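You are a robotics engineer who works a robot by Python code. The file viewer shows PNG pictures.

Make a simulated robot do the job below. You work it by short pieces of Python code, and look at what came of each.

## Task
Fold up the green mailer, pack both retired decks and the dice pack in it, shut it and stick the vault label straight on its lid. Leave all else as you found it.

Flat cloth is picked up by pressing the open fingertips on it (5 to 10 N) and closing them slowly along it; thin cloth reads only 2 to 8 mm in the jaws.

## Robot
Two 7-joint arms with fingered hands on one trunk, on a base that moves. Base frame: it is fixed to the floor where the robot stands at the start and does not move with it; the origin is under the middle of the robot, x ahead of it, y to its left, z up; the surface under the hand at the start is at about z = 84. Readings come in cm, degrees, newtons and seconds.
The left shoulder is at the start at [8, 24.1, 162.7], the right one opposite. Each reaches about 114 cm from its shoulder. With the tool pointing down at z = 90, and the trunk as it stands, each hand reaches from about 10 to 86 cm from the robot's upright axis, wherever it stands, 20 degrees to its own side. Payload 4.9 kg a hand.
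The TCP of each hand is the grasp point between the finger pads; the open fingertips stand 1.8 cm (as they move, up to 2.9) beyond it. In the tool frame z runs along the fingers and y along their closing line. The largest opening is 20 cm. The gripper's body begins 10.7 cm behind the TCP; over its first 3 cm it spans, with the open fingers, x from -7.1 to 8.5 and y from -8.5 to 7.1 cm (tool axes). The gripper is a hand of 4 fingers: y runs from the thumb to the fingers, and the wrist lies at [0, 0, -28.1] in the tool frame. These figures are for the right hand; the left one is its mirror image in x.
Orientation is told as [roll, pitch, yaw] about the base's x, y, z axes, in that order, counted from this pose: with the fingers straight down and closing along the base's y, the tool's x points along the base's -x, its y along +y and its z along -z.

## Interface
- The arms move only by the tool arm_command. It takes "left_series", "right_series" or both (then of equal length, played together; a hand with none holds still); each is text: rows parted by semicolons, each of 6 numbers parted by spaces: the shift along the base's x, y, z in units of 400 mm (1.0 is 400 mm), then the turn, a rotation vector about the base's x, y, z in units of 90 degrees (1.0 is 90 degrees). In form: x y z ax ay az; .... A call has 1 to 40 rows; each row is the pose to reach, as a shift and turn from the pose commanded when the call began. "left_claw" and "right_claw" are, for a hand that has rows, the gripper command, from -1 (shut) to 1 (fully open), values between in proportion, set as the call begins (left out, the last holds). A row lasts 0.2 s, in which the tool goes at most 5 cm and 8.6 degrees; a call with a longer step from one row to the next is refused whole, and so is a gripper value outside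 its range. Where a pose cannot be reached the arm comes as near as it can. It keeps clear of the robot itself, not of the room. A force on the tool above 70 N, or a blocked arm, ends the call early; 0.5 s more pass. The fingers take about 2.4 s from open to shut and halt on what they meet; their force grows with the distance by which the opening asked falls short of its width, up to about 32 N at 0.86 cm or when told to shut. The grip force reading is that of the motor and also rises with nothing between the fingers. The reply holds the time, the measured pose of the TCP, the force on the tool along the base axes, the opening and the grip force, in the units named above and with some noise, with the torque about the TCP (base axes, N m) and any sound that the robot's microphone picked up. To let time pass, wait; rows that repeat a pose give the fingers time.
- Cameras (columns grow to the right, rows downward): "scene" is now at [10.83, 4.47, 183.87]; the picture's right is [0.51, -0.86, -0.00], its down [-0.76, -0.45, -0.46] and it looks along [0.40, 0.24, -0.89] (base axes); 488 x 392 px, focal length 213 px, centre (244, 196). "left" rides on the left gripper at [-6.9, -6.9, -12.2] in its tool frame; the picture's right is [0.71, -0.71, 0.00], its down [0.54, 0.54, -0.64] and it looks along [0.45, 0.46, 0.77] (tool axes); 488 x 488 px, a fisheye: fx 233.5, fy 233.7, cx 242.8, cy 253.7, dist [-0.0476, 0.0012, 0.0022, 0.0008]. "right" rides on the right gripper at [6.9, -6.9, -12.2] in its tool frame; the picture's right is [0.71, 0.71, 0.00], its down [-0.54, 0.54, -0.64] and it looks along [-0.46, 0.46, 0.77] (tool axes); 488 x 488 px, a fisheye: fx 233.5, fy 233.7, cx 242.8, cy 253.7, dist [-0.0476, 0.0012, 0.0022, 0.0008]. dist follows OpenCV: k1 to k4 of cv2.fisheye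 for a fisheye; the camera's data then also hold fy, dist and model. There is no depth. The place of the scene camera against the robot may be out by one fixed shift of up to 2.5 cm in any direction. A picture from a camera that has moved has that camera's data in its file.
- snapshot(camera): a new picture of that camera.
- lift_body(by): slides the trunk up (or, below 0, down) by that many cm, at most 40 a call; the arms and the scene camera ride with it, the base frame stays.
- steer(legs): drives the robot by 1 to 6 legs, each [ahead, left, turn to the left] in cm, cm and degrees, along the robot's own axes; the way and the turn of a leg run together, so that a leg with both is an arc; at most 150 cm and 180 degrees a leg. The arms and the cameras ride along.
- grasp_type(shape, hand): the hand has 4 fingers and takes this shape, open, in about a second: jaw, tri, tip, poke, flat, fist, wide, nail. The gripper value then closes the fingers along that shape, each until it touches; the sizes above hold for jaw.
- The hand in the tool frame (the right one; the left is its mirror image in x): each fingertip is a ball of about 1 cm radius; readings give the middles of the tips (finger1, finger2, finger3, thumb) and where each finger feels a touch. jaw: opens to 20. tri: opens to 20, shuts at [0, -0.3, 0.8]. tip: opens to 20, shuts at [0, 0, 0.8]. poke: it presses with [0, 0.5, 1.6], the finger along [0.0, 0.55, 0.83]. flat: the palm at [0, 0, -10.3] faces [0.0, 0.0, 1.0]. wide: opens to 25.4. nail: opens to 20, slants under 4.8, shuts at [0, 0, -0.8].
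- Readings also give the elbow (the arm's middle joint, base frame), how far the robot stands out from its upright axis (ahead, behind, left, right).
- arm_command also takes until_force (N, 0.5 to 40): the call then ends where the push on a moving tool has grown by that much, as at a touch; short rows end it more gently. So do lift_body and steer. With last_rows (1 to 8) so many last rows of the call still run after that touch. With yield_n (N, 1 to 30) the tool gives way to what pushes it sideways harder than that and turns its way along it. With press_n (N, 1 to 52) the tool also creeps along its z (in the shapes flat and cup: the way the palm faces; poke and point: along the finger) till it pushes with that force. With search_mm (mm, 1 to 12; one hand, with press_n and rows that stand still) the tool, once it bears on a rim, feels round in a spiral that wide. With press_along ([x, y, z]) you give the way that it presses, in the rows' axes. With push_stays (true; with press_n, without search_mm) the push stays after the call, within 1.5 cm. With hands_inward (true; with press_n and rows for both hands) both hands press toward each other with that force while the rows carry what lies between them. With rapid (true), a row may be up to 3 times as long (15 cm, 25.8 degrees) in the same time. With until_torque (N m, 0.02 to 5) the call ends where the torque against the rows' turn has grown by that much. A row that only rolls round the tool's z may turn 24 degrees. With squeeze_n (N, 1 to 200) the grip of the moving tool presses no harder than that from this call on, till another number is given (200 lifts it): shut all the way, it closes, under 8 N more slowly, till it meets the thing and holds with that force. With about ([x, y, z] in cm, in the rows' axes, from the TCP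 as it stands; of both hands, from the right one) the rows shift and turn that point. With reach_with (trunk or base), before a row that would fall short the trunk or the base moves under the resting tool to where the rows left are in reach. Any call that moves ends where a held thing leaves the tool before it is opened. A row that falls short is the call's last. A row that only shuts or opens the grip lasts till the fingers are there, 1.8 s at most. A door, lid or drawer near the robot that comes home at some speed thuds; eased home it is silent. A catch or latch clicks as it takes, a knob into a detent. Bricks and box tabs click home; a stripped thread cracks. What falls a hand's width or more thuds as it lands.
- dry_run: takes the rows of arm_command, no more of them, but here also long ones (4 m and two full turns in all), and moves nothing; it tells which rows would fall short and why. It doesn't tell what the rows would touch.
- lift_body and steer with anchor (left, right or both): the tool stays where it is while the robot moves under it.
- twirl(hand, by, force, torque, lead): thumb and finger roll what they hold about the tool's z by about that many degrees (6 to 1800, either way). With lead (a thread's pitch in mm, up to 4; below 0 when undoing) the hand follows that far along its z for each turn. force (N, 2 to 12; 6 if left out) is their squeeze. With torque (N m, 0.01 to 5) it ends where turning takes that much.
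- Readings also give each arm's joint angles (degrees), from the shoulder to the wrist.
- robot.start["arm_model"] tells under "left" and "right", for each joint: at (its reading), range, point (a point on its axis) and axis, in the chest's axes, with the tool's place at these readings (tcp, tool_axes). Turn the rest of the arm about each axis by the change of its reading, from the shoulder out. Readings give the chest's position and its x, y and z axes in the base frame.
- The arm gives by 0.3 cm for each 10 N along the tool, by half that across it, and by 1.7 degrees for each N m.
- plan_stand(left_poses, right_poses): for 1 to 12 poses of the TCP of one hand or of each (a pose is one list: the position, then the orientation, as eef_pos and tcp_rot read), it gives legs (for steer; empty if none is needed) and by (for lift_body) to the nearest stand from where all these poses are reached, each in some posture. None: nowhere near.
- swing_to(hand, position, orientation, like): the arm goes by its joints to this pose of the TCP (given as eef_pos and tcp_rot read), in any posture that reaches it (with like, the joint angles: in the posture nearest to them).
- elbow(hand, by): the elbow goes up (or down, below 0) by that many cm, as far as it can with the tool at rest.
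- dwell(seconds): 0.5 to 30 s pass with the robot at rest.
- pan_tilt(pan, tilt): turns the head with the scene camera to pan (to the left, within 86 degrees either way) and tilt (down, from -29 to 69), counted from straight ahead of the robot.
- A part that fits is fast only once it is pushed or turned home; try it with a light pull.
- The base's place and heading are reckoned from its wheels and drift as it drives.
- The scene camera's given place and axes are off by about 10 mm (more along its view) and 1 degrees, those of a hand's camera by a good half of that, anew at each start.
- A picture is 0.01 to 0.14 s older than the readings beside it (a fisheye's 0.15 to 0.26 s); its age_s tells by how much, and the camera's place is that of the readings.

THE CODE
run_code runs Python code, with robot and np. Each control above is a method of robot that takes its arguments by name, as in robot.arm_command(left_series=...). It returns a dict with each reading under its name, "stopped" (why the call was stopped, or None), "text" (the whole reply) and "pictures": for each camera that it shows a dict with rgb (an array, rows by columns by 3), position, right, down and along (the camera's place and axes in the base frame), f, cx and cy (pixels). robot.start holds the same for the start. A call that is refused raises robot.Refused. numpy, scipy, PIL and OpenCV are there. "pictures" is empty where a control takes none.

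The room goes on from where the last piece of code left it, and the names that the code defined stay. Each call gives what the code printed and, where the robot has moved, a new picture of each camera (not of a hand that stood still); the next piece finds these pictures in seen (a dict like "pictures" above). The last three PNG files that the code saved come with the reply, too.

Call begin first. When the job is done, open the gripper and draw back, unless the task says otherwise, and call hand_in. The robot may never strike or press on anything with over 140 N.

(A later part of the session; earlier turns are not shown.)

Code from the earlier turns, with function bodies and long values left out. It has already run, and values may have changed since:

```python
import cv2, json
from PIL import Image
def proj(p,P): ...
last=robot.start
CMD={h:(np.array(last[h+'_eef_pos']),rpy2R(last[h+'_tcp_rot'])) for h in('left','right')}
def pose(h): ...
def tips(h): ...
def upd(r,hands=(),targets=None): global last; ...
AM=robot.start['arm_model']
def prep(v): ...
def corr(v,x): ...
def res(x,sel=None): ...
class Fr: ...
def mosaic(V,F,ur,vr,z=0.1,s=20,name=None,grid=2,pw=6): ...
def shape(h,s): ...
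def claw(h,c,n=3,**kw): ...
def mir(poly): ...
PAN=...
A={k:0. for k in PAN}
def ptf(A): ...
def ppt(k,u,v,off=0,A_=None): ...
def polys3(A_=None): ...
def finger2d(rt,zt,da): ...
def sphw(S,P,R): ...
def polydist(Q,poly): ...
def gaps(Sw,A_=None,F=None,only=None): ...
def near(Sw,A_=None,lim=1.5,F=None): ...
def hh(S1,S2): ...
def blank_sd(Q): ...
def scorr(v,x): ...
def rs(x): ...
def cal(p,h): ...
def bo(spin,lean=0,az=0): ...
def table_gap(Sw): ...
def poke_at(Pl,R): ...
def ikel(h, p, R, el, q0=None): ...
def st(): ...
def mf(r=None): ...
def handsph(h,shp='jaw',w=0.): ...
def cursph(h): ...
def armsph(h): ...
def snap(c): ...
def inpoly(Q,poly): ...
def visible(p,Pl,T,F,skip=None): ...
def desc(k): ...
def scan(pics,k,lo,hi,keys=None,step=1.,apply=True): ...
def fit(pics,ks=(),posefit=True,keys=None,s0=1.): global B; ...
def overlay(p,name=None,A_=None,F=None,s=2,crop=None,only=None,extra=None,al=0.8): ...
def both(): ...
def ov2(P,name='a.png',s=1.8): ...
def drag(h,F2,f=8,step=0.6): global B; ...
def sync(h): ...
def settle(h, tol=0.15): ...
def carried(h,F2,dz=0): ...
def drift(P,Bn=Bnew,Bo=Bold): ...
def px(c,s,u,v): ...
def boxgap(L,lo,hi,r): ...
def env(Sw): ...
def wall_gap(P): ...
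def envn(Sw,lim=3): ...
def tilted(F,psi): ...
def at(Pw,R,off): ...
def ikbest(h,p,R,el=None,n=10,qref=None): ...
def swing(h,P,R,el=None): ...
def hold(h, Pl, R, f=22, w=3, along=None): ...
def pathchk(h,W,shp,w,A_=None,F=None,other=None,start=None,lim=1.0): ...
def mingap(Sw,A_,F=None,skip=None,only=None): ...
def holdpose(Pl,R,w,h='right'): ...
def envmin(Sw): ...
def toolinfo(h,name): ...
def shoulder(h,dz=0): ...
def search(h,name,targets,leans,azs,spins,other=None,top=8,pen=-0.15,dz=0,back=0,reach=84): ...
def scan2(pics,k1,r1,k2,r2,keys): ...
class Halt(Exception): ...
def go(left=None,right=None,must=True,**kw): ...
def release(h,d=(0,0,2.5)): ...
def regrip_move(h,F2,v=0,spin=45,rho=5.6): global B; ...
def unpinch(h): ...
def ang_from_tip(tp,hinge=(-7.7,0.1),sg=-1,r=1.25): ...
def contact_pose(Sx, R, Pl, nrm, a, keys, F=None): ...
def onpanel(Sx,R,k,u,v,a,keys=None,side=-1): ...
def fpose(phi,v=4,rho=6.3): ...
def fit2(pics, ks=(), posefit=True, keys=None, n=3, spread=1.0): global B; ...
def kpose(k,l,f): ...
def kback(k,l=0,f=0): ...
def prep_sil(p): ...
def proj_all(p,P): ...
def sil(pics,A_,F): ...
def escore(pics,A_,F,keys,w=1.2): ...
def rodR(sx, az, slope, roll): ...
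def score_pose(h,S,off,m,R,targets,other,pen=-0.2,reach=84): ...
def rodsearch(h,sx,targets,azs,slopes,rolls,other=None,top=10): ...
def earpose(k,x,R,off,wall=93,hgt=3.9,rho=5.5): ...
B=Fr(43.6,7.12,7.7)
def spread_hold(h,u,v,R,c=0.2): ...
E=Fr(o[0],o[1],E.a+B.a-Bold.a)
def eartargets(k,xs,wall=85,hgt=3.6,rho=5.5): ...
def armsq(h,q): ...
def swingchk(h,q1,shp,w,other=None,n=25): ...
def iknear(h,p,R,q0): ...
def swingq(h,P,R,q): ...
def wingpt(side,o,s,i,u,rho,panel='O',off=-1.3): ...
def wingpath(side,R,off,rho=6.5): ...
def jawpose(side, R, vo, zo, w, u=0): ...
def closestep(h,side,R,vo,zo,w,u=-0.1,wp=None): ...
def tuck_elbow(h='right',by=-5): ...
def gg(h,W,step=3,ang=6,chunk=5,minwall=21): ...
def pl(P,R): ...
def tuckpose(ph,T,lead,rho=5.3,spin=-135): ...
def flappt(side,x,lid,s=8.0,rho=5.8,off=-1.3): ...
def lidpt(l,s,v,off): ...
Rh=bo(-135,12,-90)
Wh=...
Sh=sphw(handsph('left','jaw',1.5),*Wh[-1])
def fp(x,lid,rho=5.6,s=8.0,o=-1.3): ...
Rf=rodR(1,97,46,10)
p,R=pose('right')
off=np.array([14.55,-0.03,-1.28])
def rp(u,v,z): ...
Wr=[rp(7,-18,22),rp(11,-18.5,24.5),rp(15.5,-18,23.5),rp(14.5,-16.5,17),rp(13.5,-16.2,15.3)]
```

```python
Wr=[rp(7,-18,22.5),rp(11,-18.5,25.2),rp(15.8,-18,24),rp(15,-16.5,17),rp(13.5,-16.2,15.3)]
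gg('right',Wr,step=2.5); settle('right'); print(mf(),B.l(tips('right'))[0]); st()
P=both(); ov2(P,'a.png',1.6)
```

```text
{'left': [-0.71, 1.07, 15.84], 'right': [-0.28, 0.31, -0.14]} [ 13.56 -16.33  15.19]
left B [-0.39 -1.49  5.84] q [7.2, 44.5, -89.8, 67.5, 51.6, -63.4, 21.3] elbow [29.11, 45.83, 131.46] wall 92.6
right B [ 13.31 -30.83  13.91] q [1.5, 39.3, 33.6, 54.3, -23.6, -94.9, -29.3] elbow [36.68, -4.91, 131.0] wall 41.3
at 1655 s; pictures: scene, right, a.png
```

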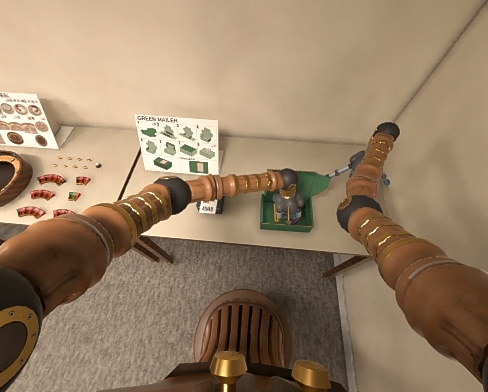

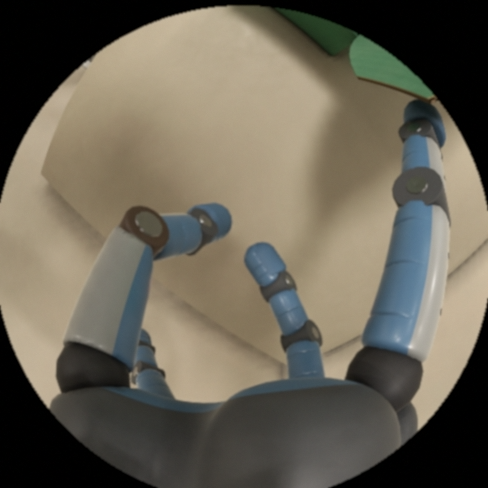

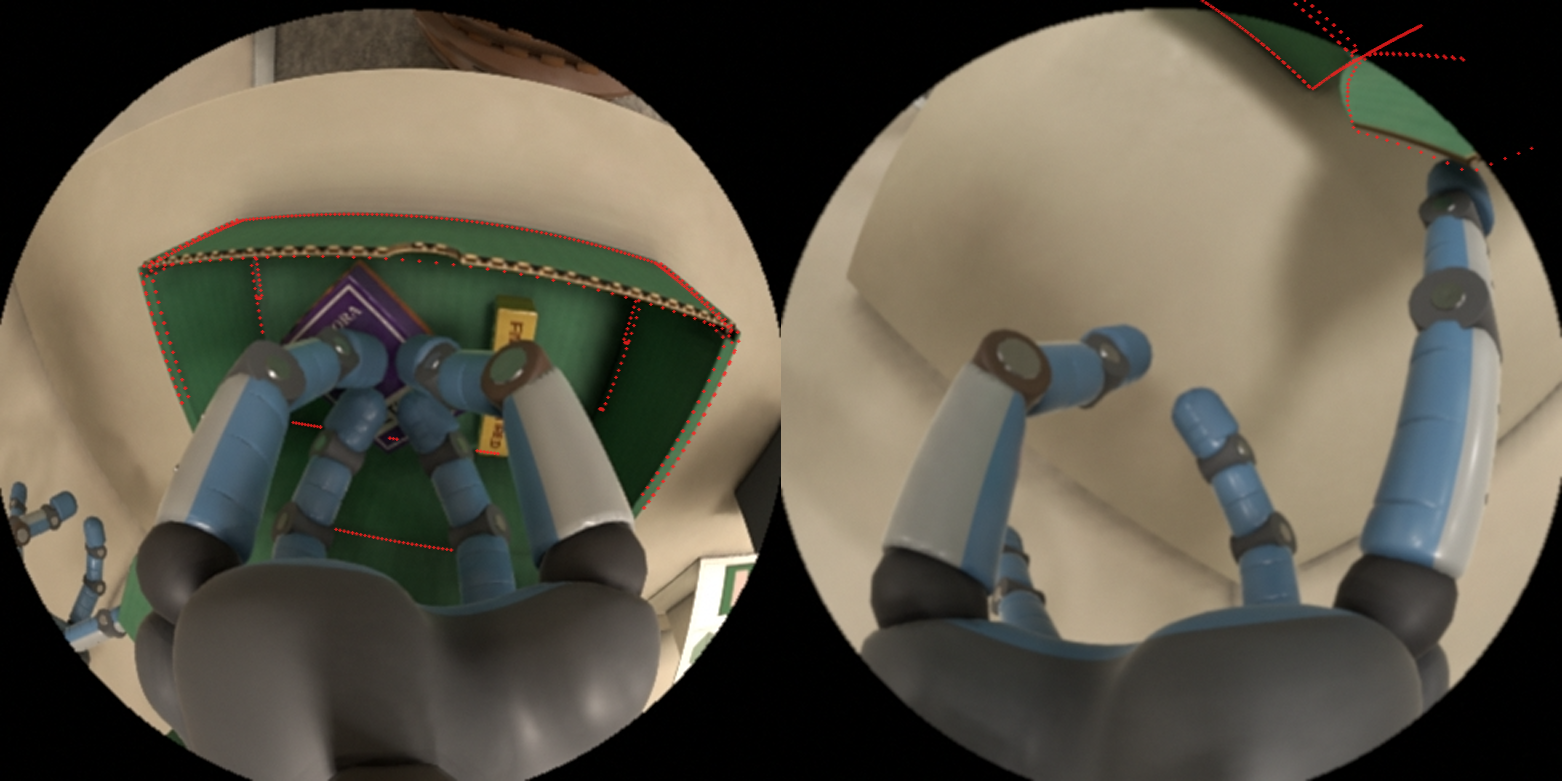

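```python
def fp(x,lid,rho=5.6,s=8.0,o=-1.3): return at(B.w(flappt('R',x,lid,s,rho,o)[0]),Rf,off)
for x,lid in [(0,-16),(8,-12),(18,-8),(30,-5),(42,-4),(60,-5)]:
    go(right=fp(x,lid),step=1.0,hold=2,quiet=True); print(x,mf(),B.l(tips('right'))[0].round(1),last['right_joint angles'][5])
P=both(); fit2(P,('lid','DR'),False,['lid','DR','DL','T'],n=1) if False else None
A['DR']=60; A['lid']=-5; ov2(P,'a.png',1.6)
```

```text
0 {'left': [0.24, 1.03, 14.48], 'right': [-0.07, 0.04, 0.3]} [ 11.3 -16.5  15.5] -97.4
8 {'left': [-0.84, 0.81, 15.28], 'right': [0.21, 0.24, 0.12]} [ 10.2 -16.8  15.8] -99.2
18 {'left': [-0.66, 1.71, 10.79], 'right': [0.8, -0.15, -0.47]} [  8.8 -16.7  16. ] -101.1
30 {'left': [-2.41, 2.54, 16.27], 'right': [2.5, -0.96, -1.4]} [  7.3 -16.   16.6] -102.6
42 {'left': [-2.3, 1.91, 15.25], 'right': [2.48, -0.85, -0.78]} [  6.1 -15.1  17.2] -104.0
60 {'left': [-1.85, 2.5, 15.45], 'right': [1.95, -1.34, -0.11]} [  4.6 -14.1  17.5] -105.6
at 1664 s; pictures: scene, right, left, a.png
```

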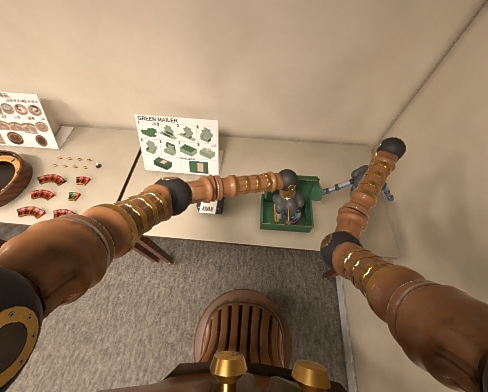

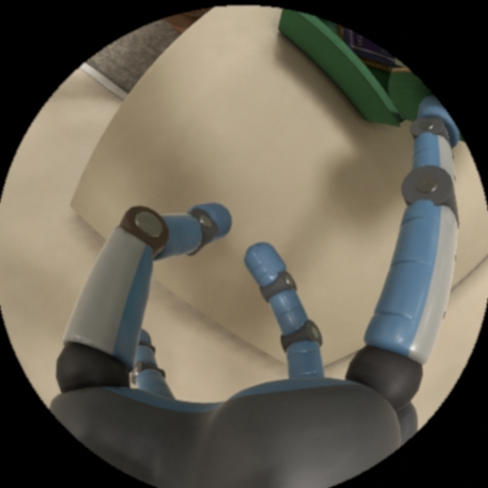

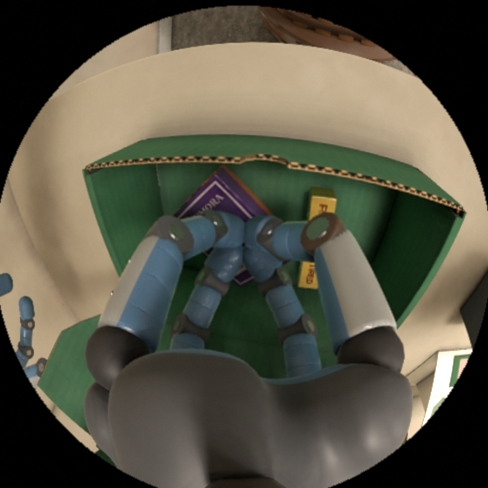

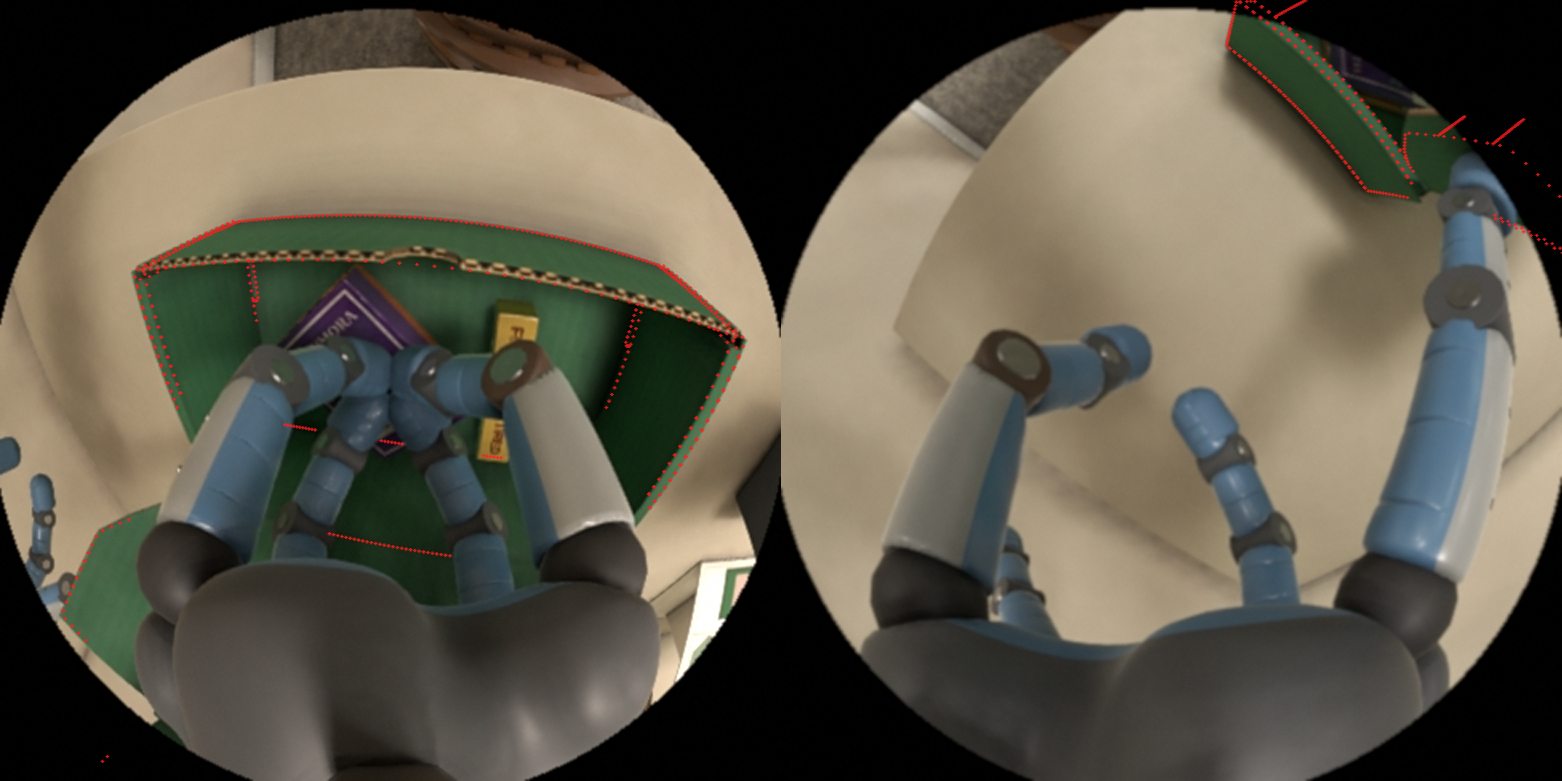

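```python
Sh=cursph('left')
print([ (x,gaps(Sh,dict(A,DR=x,lid=l),only=['DR'])['DR'][:2]) for x,l in[(94,-10),(115,-12),(130,-13)]])
for x,lid in [(77,-7),(94,-10),(106,-11.5),(118,-13),(130,-14)]:
    go(right=fp(x,lid),step=1.0,hold=2,quiet=True); print(x,mf(),B.l(tips('right'))[0].round(1),last['right_joint angles'][5])
P=both(); A['DR']=130; A['lid']=-14; ov2(P,'a.png',1.6)
```

```text
[(94, (4.34, 10.9)), (115, (2.73, 10.4)), (130, (1.13, 10.2))]
77 {'left': [-1.84, 2.19, 14.97], 'right': [1.07, -1.44, -0.07]} [  4.  -12.6  17.7] -106.7
94 {'left': [-1.78, 1.71, 15.58], 'right': [0.55, -1.54, -0.08]} [  3.9 -11.1  17.9] -107.6
106 {'left': [-1.53, 2.28, 16.07], 'right': [0.11, -1.61, 0.34]} [ 4.  -9.9 18.2] -108.0
118 {'left': [-1.81, 2.05, 14.58], 'right': [0.01, -1.31, 0.38]} [ 4.5 -8.7 18.3] -108.1
130 {'left': [-1.43, 1.84, 14.22], 'right': [-0.78, -1.95, 0.5]} [ 4.8 -7.4 18.1] -107.8
at 1670 s; pictures: scene, right, a.png
```

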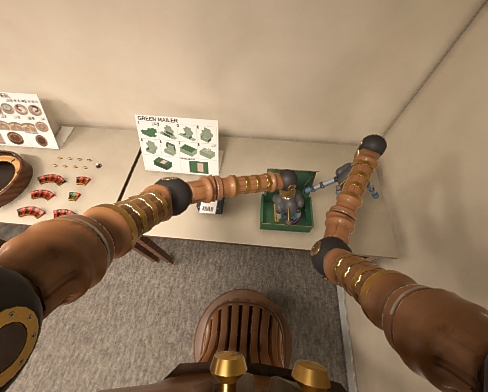

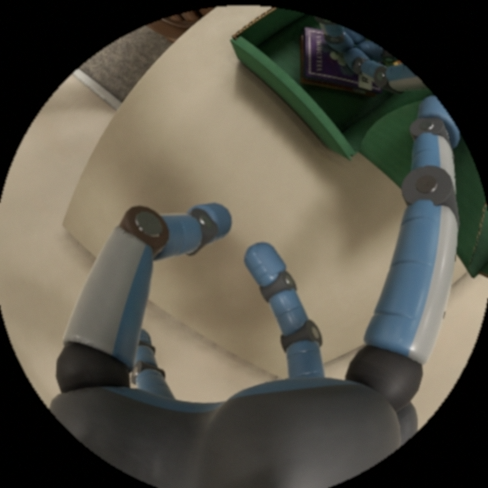

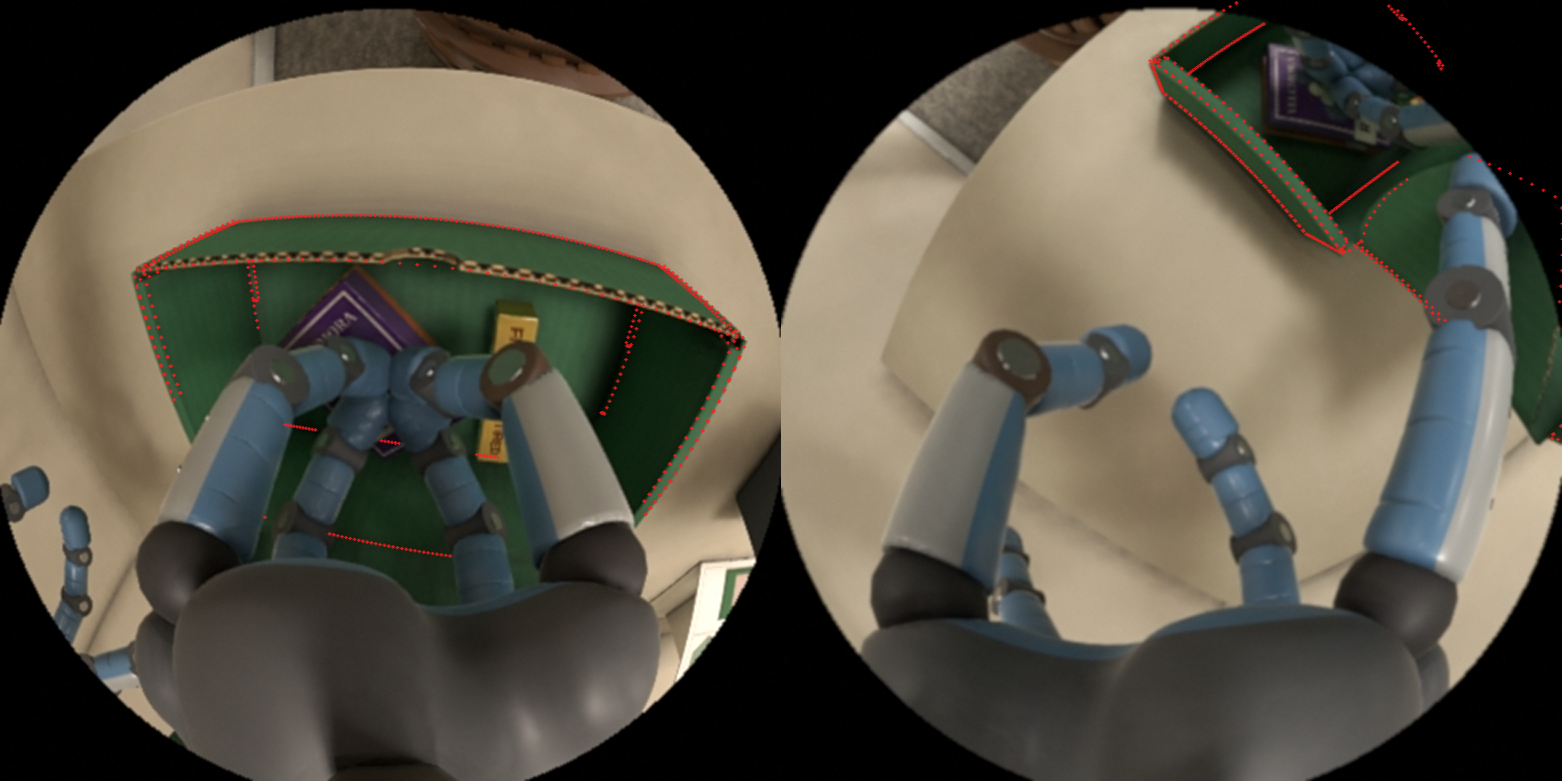

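```python
go(right=[fp(118,-13),fp(100,-12),rp(3.5,-13.5,17.5)],step=1.0,hold=3,quiet=True); print(mf())
P=both(); A['DR']=94; A['lid']=-14
fit2(P,('lid','DR'),False,['lid','DR'],n=3); ov2(P,'a.png',1.6); print(A)
```

```text
{'left': [-1.7, 1.52, 15.04], 'right': [-0.01, -0.17, 0.06]}
-1075 [54.55 10.64] 10.7 {'lid': -12.0, 'DR': 93.6}
-1074 [54.55 10.64] 10.7 {'lid': -11.9, 'DR': 90.9}
-1074 [54.55 10.64] 10.7 {'lid': -12.1, 'DR': 94.7}
{'base': 0.0, 'F': np.float64(89.71949725529359), 'K': np.float64(88.7), 'FL': 90, 'FR': 90, 'KL': 90, 'KR': 90, 'OL': 90, 'OR': 90, 'SL': 90, 'SR': 90, 'IL': 90, 'IR': 90, 'lid': np.float64(-11.922809336719821), 'DL': np.float64(93.3), 'DR': np.float64(90.90368541012609), 'T': np.float64(58.9)}
at 1673 s; pictures: scene, right, a.png
```

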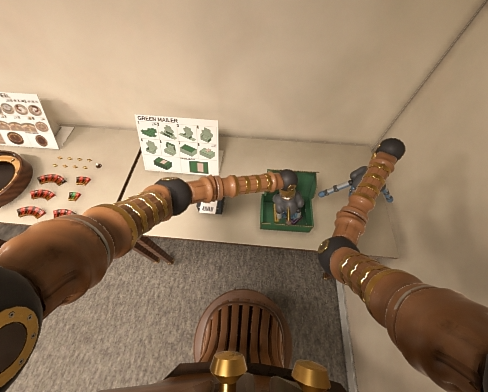

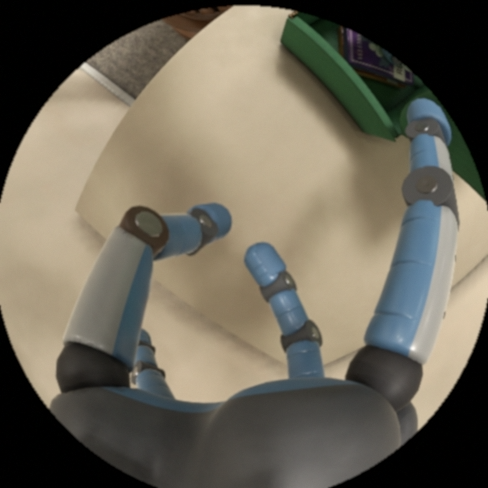

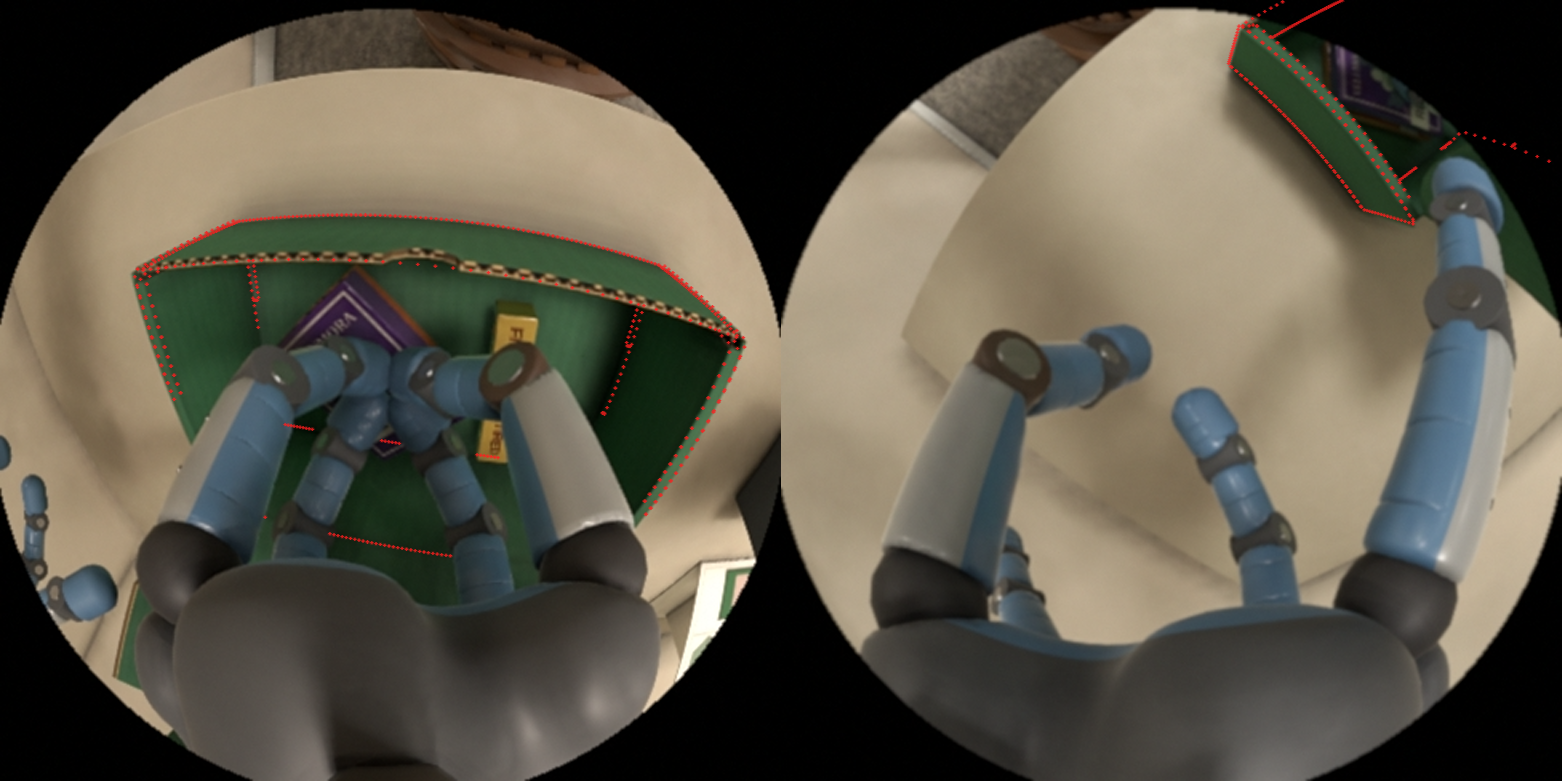

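```python
def edgeproj(p,k,pts,a):
    return proj(p,B.w(np.array([ppt(k,u,v,0,a) for u,v in pts])))
p=P[0]; s=8; crop=(50,350,120,440)
im=cv2.resize(p['rgb'],None,fx=s,fy=s,interpolation=cv2.INTER_CUBIC).copy()
for x,c in [(75,(255,0,0)),(85,(255,255,0)),(95,(0,255,255)),(105,(255,0,255))]:
    for uv in edgeproj(p,'DR',[(u,-18) for u in np.linspace(22.4,27.6,8)],dict(A,DR=x,lid=-12)):
        cv2.circle(im,tuple(int(v) for v in (uv+.5)*s),3,c,-1)
Image.fromarray(im[crop[1]*s:crop[3]*s,crop[0]*s:crop[2]*s]).save('z.png')
```

```text
at 1673 s; pictures: z.png
```

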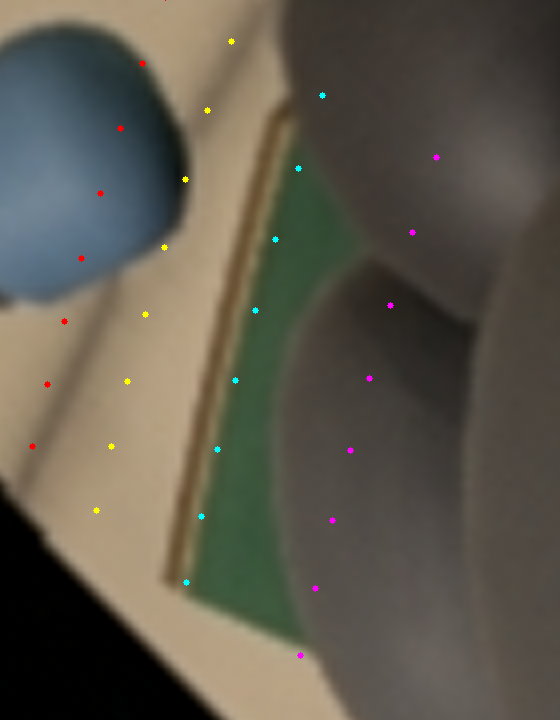

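```python
A['DR']=93; A['lid']=-12
release('left',(0,0,1.2))
pathchk('left',[Wh[2],(B.w(-3.5,-1.5,12.5),Rh),(B.w(-7,0,15),bo(-135))],'jaw',1.5,other=cursph('right'),lim=3)
go(left=[Wh[2],(B.w(-3.5,-1.5,12.5),Rh),(B.w(-7,0,15),bo(-135))],step=2,ang=5,quiet=True); settle('left'); print(mf())
P=both(); fit2([P[0]],('F',),True,['F','OL','OR','SL','SR','IL','IR','base'],n=2); ov2(P,'a.png',1.6)
mosaic([P[0]],B,(-10,10),(-14,14),3.9,30,'m.png',True) ; print(AM['left']['range'])
```

```text
STOPPED: stopped in row 2 (left hand): the held thing left the tool; the commanded pose is now the measured one
{'F': (2.63, 31.4, 0)}
{'left': [0.15, -0.14, -0.15], 'right': [-0.49, -0.24, 0.25]}
121 [54.56 10.59] 10.7 {'F': 89.7}
116 [54.6  10.57] 11.0 {'F': 89.3}
[[-107.0, 107.0], [-66.0, 124.0], [-147.0, 147.0], [2.0, 147.0], [-164.0, 164.0], [-115.0, 115.0], [-172.0, 172.0]]
at 1678 s; pictures: scene, left, a.png, m.png
```

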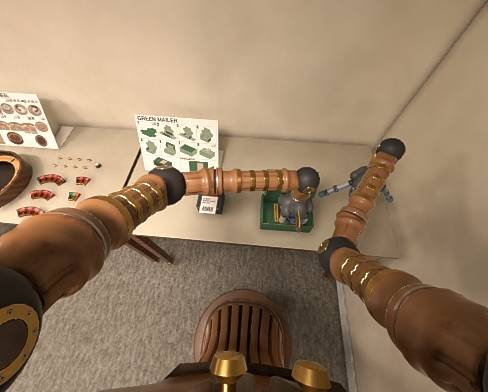

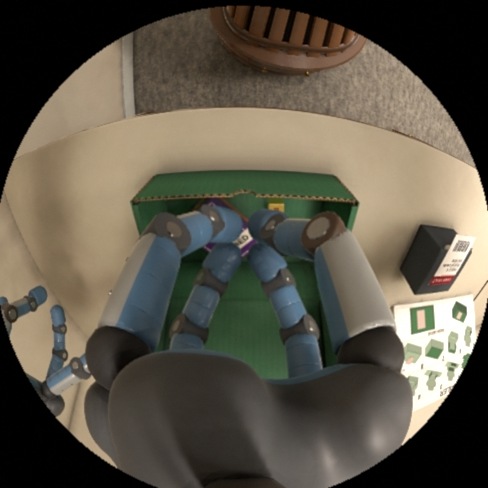

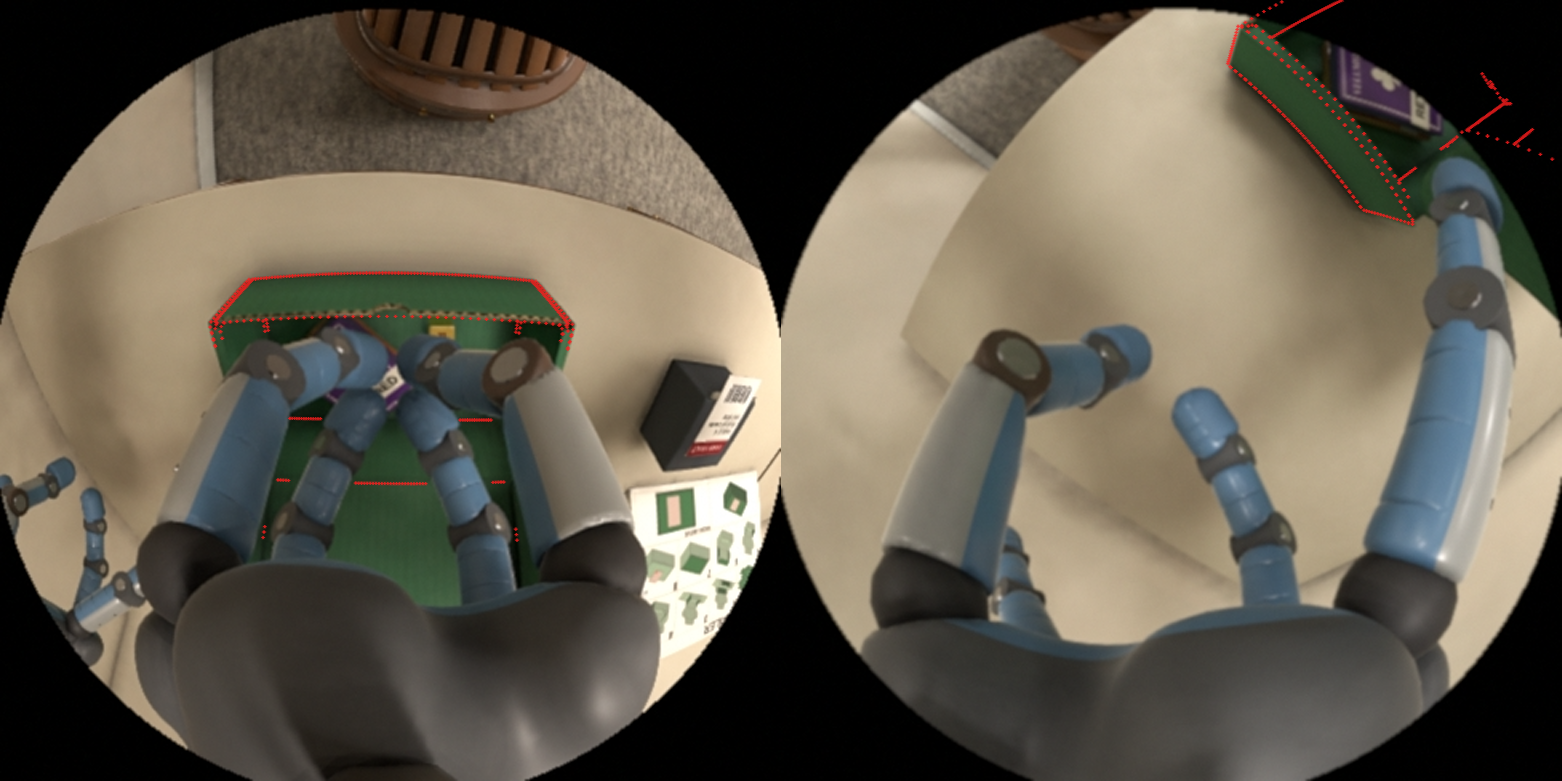

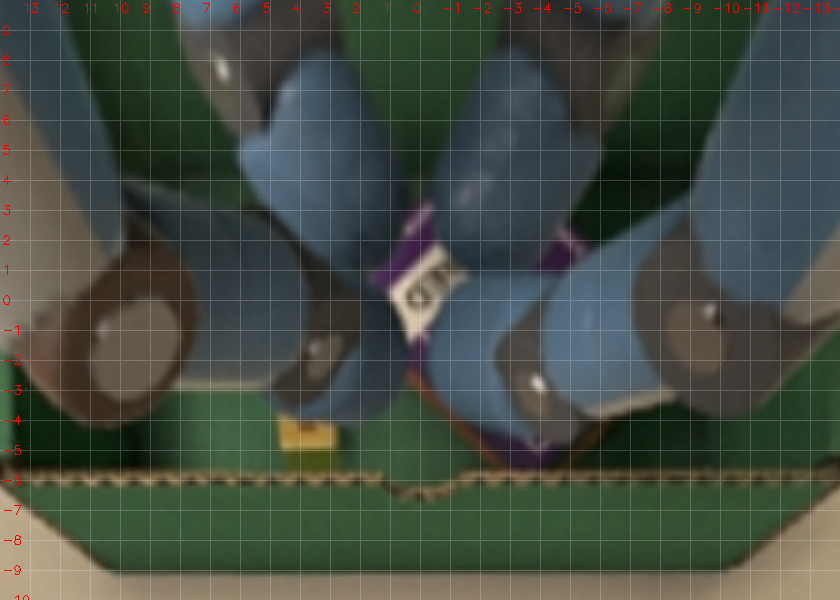

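```python
pathchk('left',[(B.w(-3,0,14),bo(-135))],'jaw',1.5,other=cursph('right'),lim=3)
go(left=(B.w(-2.5,0,13),bo(-135)),step=2,quiet=True); claw('left',-0.2,8)
p=snap('left'); mosaic([p],B,(-10,10),(-14,14),3.9,30,'m.png',True)
claw('left',-0.9,8); go(left=(B.w(-8,0,15),bo(-135)),step=2,quiet=True)
```

```text
{}
at 1685 s; pictures: scene, left, m.png
```

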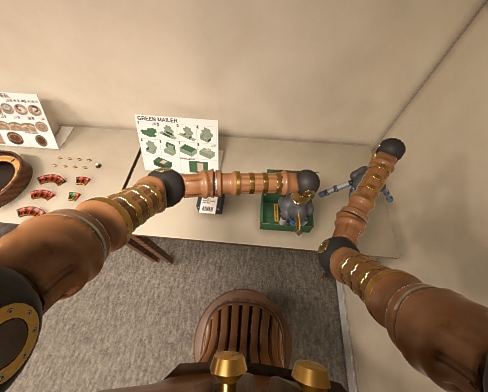

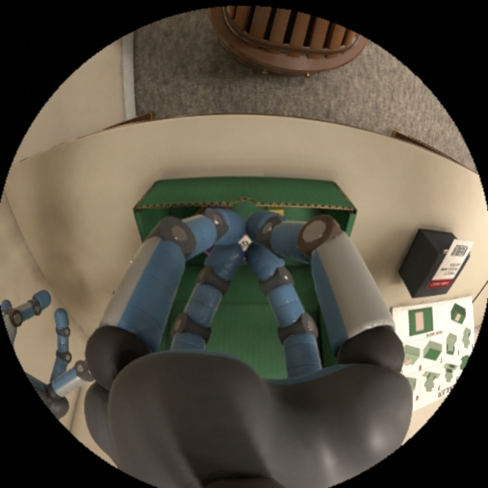

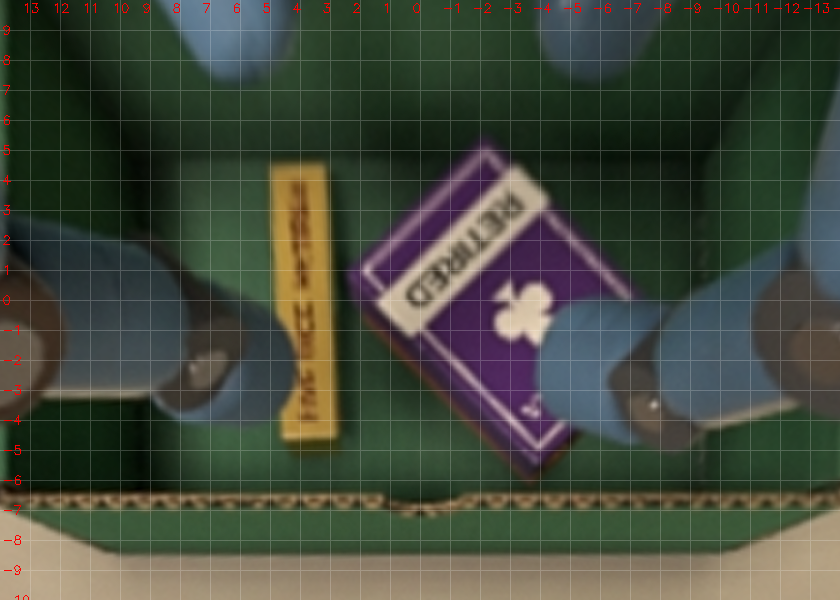

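```python
print(PAN['T'][3],PAN['F'][3],PAN['lid'][3])
A['DL']=93.3
def Aph(ph,T=None): return dict(A,lid=ph+90-A['K'],T=A['T'] if T is None else T)
def lp(ph,s,v,R,o=-1.25): return at(B.w(ppt('lid',15.8+s,v,o,Aph(ph))),R,off)
Sl=handsph('left','jaw',1.0)
for lean in(50,60,70):
    Rb=bo(-135,lean,0); tb=contact_pose(Sl,Rb,(-7.7,0,5.0),(-1,0,0),A,['F']); Sb=sphw(Sl,*tb)
    print(lean,B.l(tb[0]).round(2),{k:v for k,v in env(Sb).items() if v[0]<6},[gaps(Sb,Aph(ph),only=['T'])['T'][0] for ph in(40,48,52,56)], B.l(Sb[np.abs(Sb[:,4]%10-2.9)<.01,:3]).round(1).tolist())
    q,err,pts=iknear('left',*tb,last['left_joint angles']); print('   ',q.round(0),err,E.l(pts[3]).round(0))
Sr=handsph('right','tip',2); m=Sr[:,4]<2.4; mt=Sr[:,4]<3
for az,sl,ro in [(97,46,10),(105,46,0),(110,46,0),(115,46,0),(110,46,-10),(110,52,0)]:
    R=rodR(1,az,sl,ro); out=[]
    for ph in(-13,0,20,50,70,90):
        t=lp(ph,11,-1,R); Sw=sphw(Sr,*t); a=Aph(ph)
        q,err,pts=iknear('right',*t,last['right_joint angles']); out.append((ph,round(float(mingap(Sw[m],a).min()),1),round(float(mingap(Sw[~mt],a).min()),1),int(q[3]),int(q[5])))
    print(az,sl,ro,out)
```

```text
[(30.9, -10.3), (36.4, -10.3), (37.8, -9.7), (38.4, -8.3), (38.4, 8.3), (37.8, 9.7), (36.4, 10.3), (30.9, 10.3)] [(-7.7, -11.6), (-15.8, -11.6), (-15.8, 11.6), (-7.7, 11.6)] [(15.8, -10.85), (30.9, -10.85), (30.9, 10.85), (15.8, 10.85)]
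50 [-10.3   0.    5. ] {'table': (2.4, 22.4)} [5.75, 3.03, 1.71, 0.42] [[-9.0, 1.0, 5.3], [-9.0, -1.0, 5.3], [-10.3, -1.0, 3.7], [-10.3, 1.0, 3.7]]
    [  -2.   40. -118.   79.   -7.  -86.   77.] 0.01 [-7. 42. 44.]
60 [-10.2  -0.    5. ] {'table': (2.2, 21.9)} [6.91, 4.12, 2.73, 1.37] [[-9.0, 1.0, 5.5], [-9.0, -1.0, 5.5], [-10.0, -1.0, 3.7], [-10.0, 1.0, 3.7]]
    [  -9.   40. -121.   73.  -11.  -91.   84.] 0.01 [-8. 38. 44.]
70 [-10.1  -0.    5. ] {'table': (1.5, 20.9)} [7.73, 4.94, 3.54, 2.16] [[-9.0, 1.0, 5.7], [-9.0, -1.0, 5.7], [-9.7, -1.0, 3.8], [-9.7, 1.0, 3.8]]
    [ -18.   39. -122.   64.  -13.  -96.   92.] 0.01 [-10.  35.  44.]
97 46 10 [(-13, -0.3, 1.5, 71, -104), (0, 0.3, 3.2, 77, -107), (20, 0.7, 3.6, 85, -110), (50, 1.2, 3.4, 91, -110), (70, 1.4, 3.0, 91, -107), (90, 1.4, 2.4, 88, -102)]
105 46 0 [(-13, -0.0, 0.9, 69, -98), (0, 0.5, 2.7, 76, -101), (20, 0.9, 3.9, 83, -104), (50, 1.4, 3.4, 89, -103), (70, 1.5, 2.3, 90, -100), (90, 1.4, 1.0, 87, -96)]
110 46 0 [(-13, 0.2, 1.1, 66, -97), (0, 0.6, 3.1, 73, -100), (20, 1.1, 4.2, 81, -103), (50, 1.5, 3.4, 87, -103), (70, 1.5, 1.9, 88, -100), (90, 1.4, 0.3, 85, -95)]
115 46 0 [(-13, 0.4, 1.5, 63, -96), (0, 0.8, 3.5, 70, -99), (20, 1.2, 4.7, 79, -102), (50, 1.6, 3.4, 85, -102), (70, 1.6, 1.5, 86, -99), (90, 1.4, -0.5, 83, -95)]
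110 46 -10 [(-13, 0.1, 0.7, 69, -93), (0, 0.7, 2.5, 75, -96), (20, 1.1, 5.0, 83, -98), (50, 1.5, 3.4, 89, -98), (70, 1.6, 1.6, 89, -95), (90, 1.5, -0.7, 86, -90)]
110 52 0 [(-13, 0.0, 1.4, 71, -97), (0, 0.6, 3.5, 77, -100), (20, 1.1, 4.6, 85, -102), (50, 1.6, 4.0, 91, -102), (70, 1.7, 3.0, 91, -99), (90, 1.6, 0.8, 89, -95)]
at 1685 s; pictures: none, as the robot has not moved
```

```python
Rb=bo(-135,55,0); tb=contact_pose(Sl,Rb,(-7.7,0,5.2),(-1,0,0),A,['F'])
Wl=[(B.w(-13,0,13),bo(-135,25,0)),(B.w(-13,0,7),Rb),tb]
pathchk('left',Wl,'jaw',1.0,other=cursph('right'),lim=3)
Ra=rodR(1,110,50,5)
def rq(u,v,z): return at(B.w(u,v,z),Ra,off)
Wr=[rq(8,-15,18.5),rq(14.5,-14.5,18.5),rq(15,-8,18.3),rq(14.2,-1,18.3)]
pathchk('right',Wr,'tip',2,lim=3)
for t in Wr: print(iknear('right',*t,last['right_joint angles'])[:2])
go(left=Wl[:2],step=2.5,ang=6,quiet=True); go(left=(tb[0]+B.R@[-0.6,0,0],Rb),step=1,quiet=True); settle('left')
gg('right',Wr,step=2.5); settle('right'); st(); print(mf(),B.l(tips('left')).round(2).tolist(),B.l(tips('right'))[0])
P=both(); ov2(P,'a.png',1.6)
```

```text
{'F': (-0.04, 12.9, 2), 'table': (2.6, 22.4, 2)}
{'lid': (2.57, 2.9, 3), 'DR': (1.94, 2.9, 0), 'T': (2.59, 60.0, 3)}
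(array([ -3.93,  32.34,  31.57,  70.99, -21.  , -99.13, -44.43]), 0.0)
(array([ -0.37,  41.88,  29.49,  54.1 , -23.67, -92.37, -40.9 ]), 0.01)
(array([ -6.12,  40.34,  29.54,  56.57, -23.05, -93.67, -36.04]), 0.01)
(array([-12.87,  37.61,  29.64,  61.36, -21.97, -96.12, -30.96]), 0.01)
!! short left
!! off target left 6.49 32.6
Traceback (most recent call last):
  File "code204", line 9, in <module>
    go(left=Wl[:2],step=2.5,ang=6,quiet=True); go(left=(tb[0]+B.R@[-0.6,0,0],Rb),step=1,quiet=True); settle('left')
    ~~^^^^^^^^^^^^^^^^^^^^^^^^^^^^^^^^^^^^^^^
  File "code59", line 8, in go
    raise Halt([l for l in r['text'].split('\n') if 'out of reach' in l])
Halt: ['left hand out of reach, approached as far as the arm can: row 5 (row 5: the arm would meet the other arm; short by 0.6 cm and 3.0 degrees)']
at 1687 s; pictures: scene, left
```

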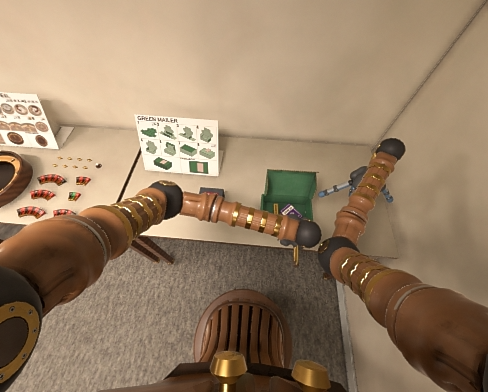

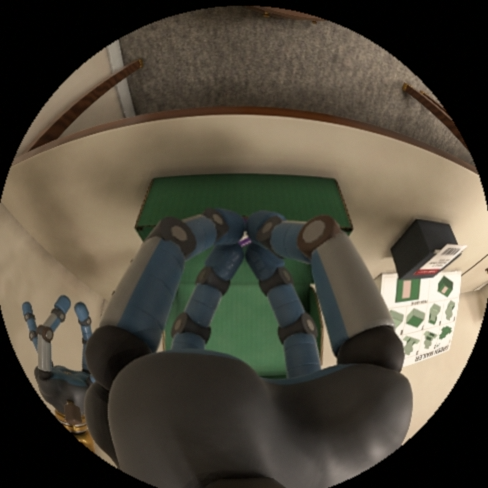

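```python
st(); print(E.l(np.array(last['right_elbow'])))
gg('right',Wr,step=2.5); settle('right'); st(); print(E.l(np.array(last['right_elbow'])))
r=robot.elbow(hand='right',by=4); upd(r); st(); print(E.l(np.array(last['right_elbow'])),r['text'][-200:])
```

```text
left B [-12.49  -0.01  13.47] q [10.2, 44.3, -107.4, 99.0, 19.6, -88.4, 56.3] elbow [28.06, 47.33, 130.62] wall 94.3
right B [  3.14 -28.14  16.31] q [-8.6, 23.9, 37.9, 82.8, -17.9, -107.7, -31.9] elbow [26.97, -2.64, 123.89] wall 45.3
[-13.62  -0.93  39.89]
left B [-12.42  -0.08  13.5 ] q [10.2, 44.3, -107.3, 99.0, 19.8, -88.5, 56.2] elbow [28.04, 47.41, 130.58] wall 94.4
right B [ 18.24 -15.14  17.84] q [1.8, 34.2, 2.0, 63.6, -5.3, -99.4, -21.9] elbow [34.15, -3.07, 128.59] wall 43.6
[-6.62 -2.61 44.59]
left B [-12.41  -0.12  13.5 ] q [10.2, 44.3, -107.3, 99.1, 19.7, -88.5, 56.3] elbow [27.93, 47.44, 130.45] wall 94.4
right B [ 18.46 -15.2   17.82] q [30.1, 43.4, -55.2, 63.5, 30.9, -94.5, -0.6] elbow [37.21, -15.11, 132.36] wall 31.2
[ -5.71 -14.99  48.36] : [85.1, 30.0, 32.9, 46.3]
chest position: [-5.11, 15.61, 163.31]
chest axes: [[0.9867, 0.1623, -0.0045], [-0.1623, 0.9867, 0.0015], [0.0047, -0.0008, 1.0]]
head pan, tilt: [4.9, 59.9]
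stops so far: 1
at 1695 s; pictures: scene, right
```

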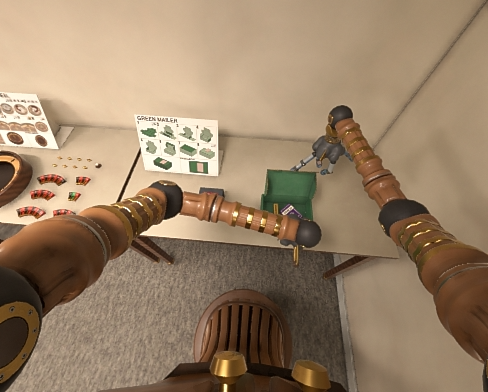

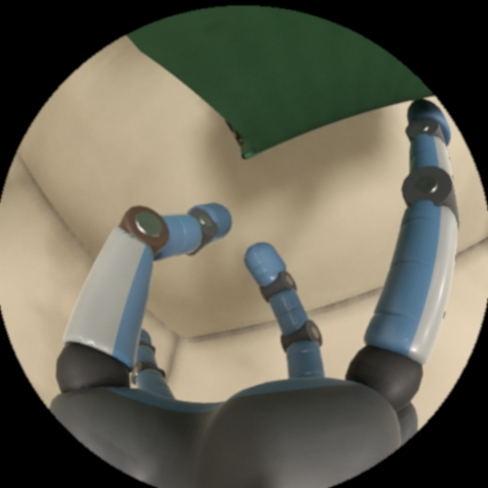

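```python
CMD['left']=pose('left')
go(left=Wl[1:2],step=2.5,ang=6,quiet=True); go(left=(tb[0]+B.R@[-0.6,0,0],Rb),step=1,quiet=True); settle('left'); settle('right')
st(); print(mf(),B.l(tips('left')).round(2).tolist(),B.l(tips('right'))[0])
P=both(); ov2(P,'a.png',1.6)
```

```text
left B [-10.86  -0.15   5.3 ] q [-3.9, 37.4, -117.4, 77.6, -13.6, -90.0, 77.6] elbow [23.88, 39.54, 126.74] wall 87.3
right B [ 18.02 -14.97  17.84] q [30.4, 43.0, -55.1, 64.0, 30.8, -94.7, -0.7] elbow [37.22, -15.23, 132.58] wall 31.1
{'left': [-0.07, -0.07, -0.01], 'right': [-0.09, -0.07, -0.22]} [[-10.81, -1.11, 3.99], [-9.6, -1.16, 5.68], [-9.58, 0.96, 5.67], [-10.78, 0.87, 4.0]] [14.01 -0.89 18.36]
at 1700 s; pictures: scene, right, left, a.png
```

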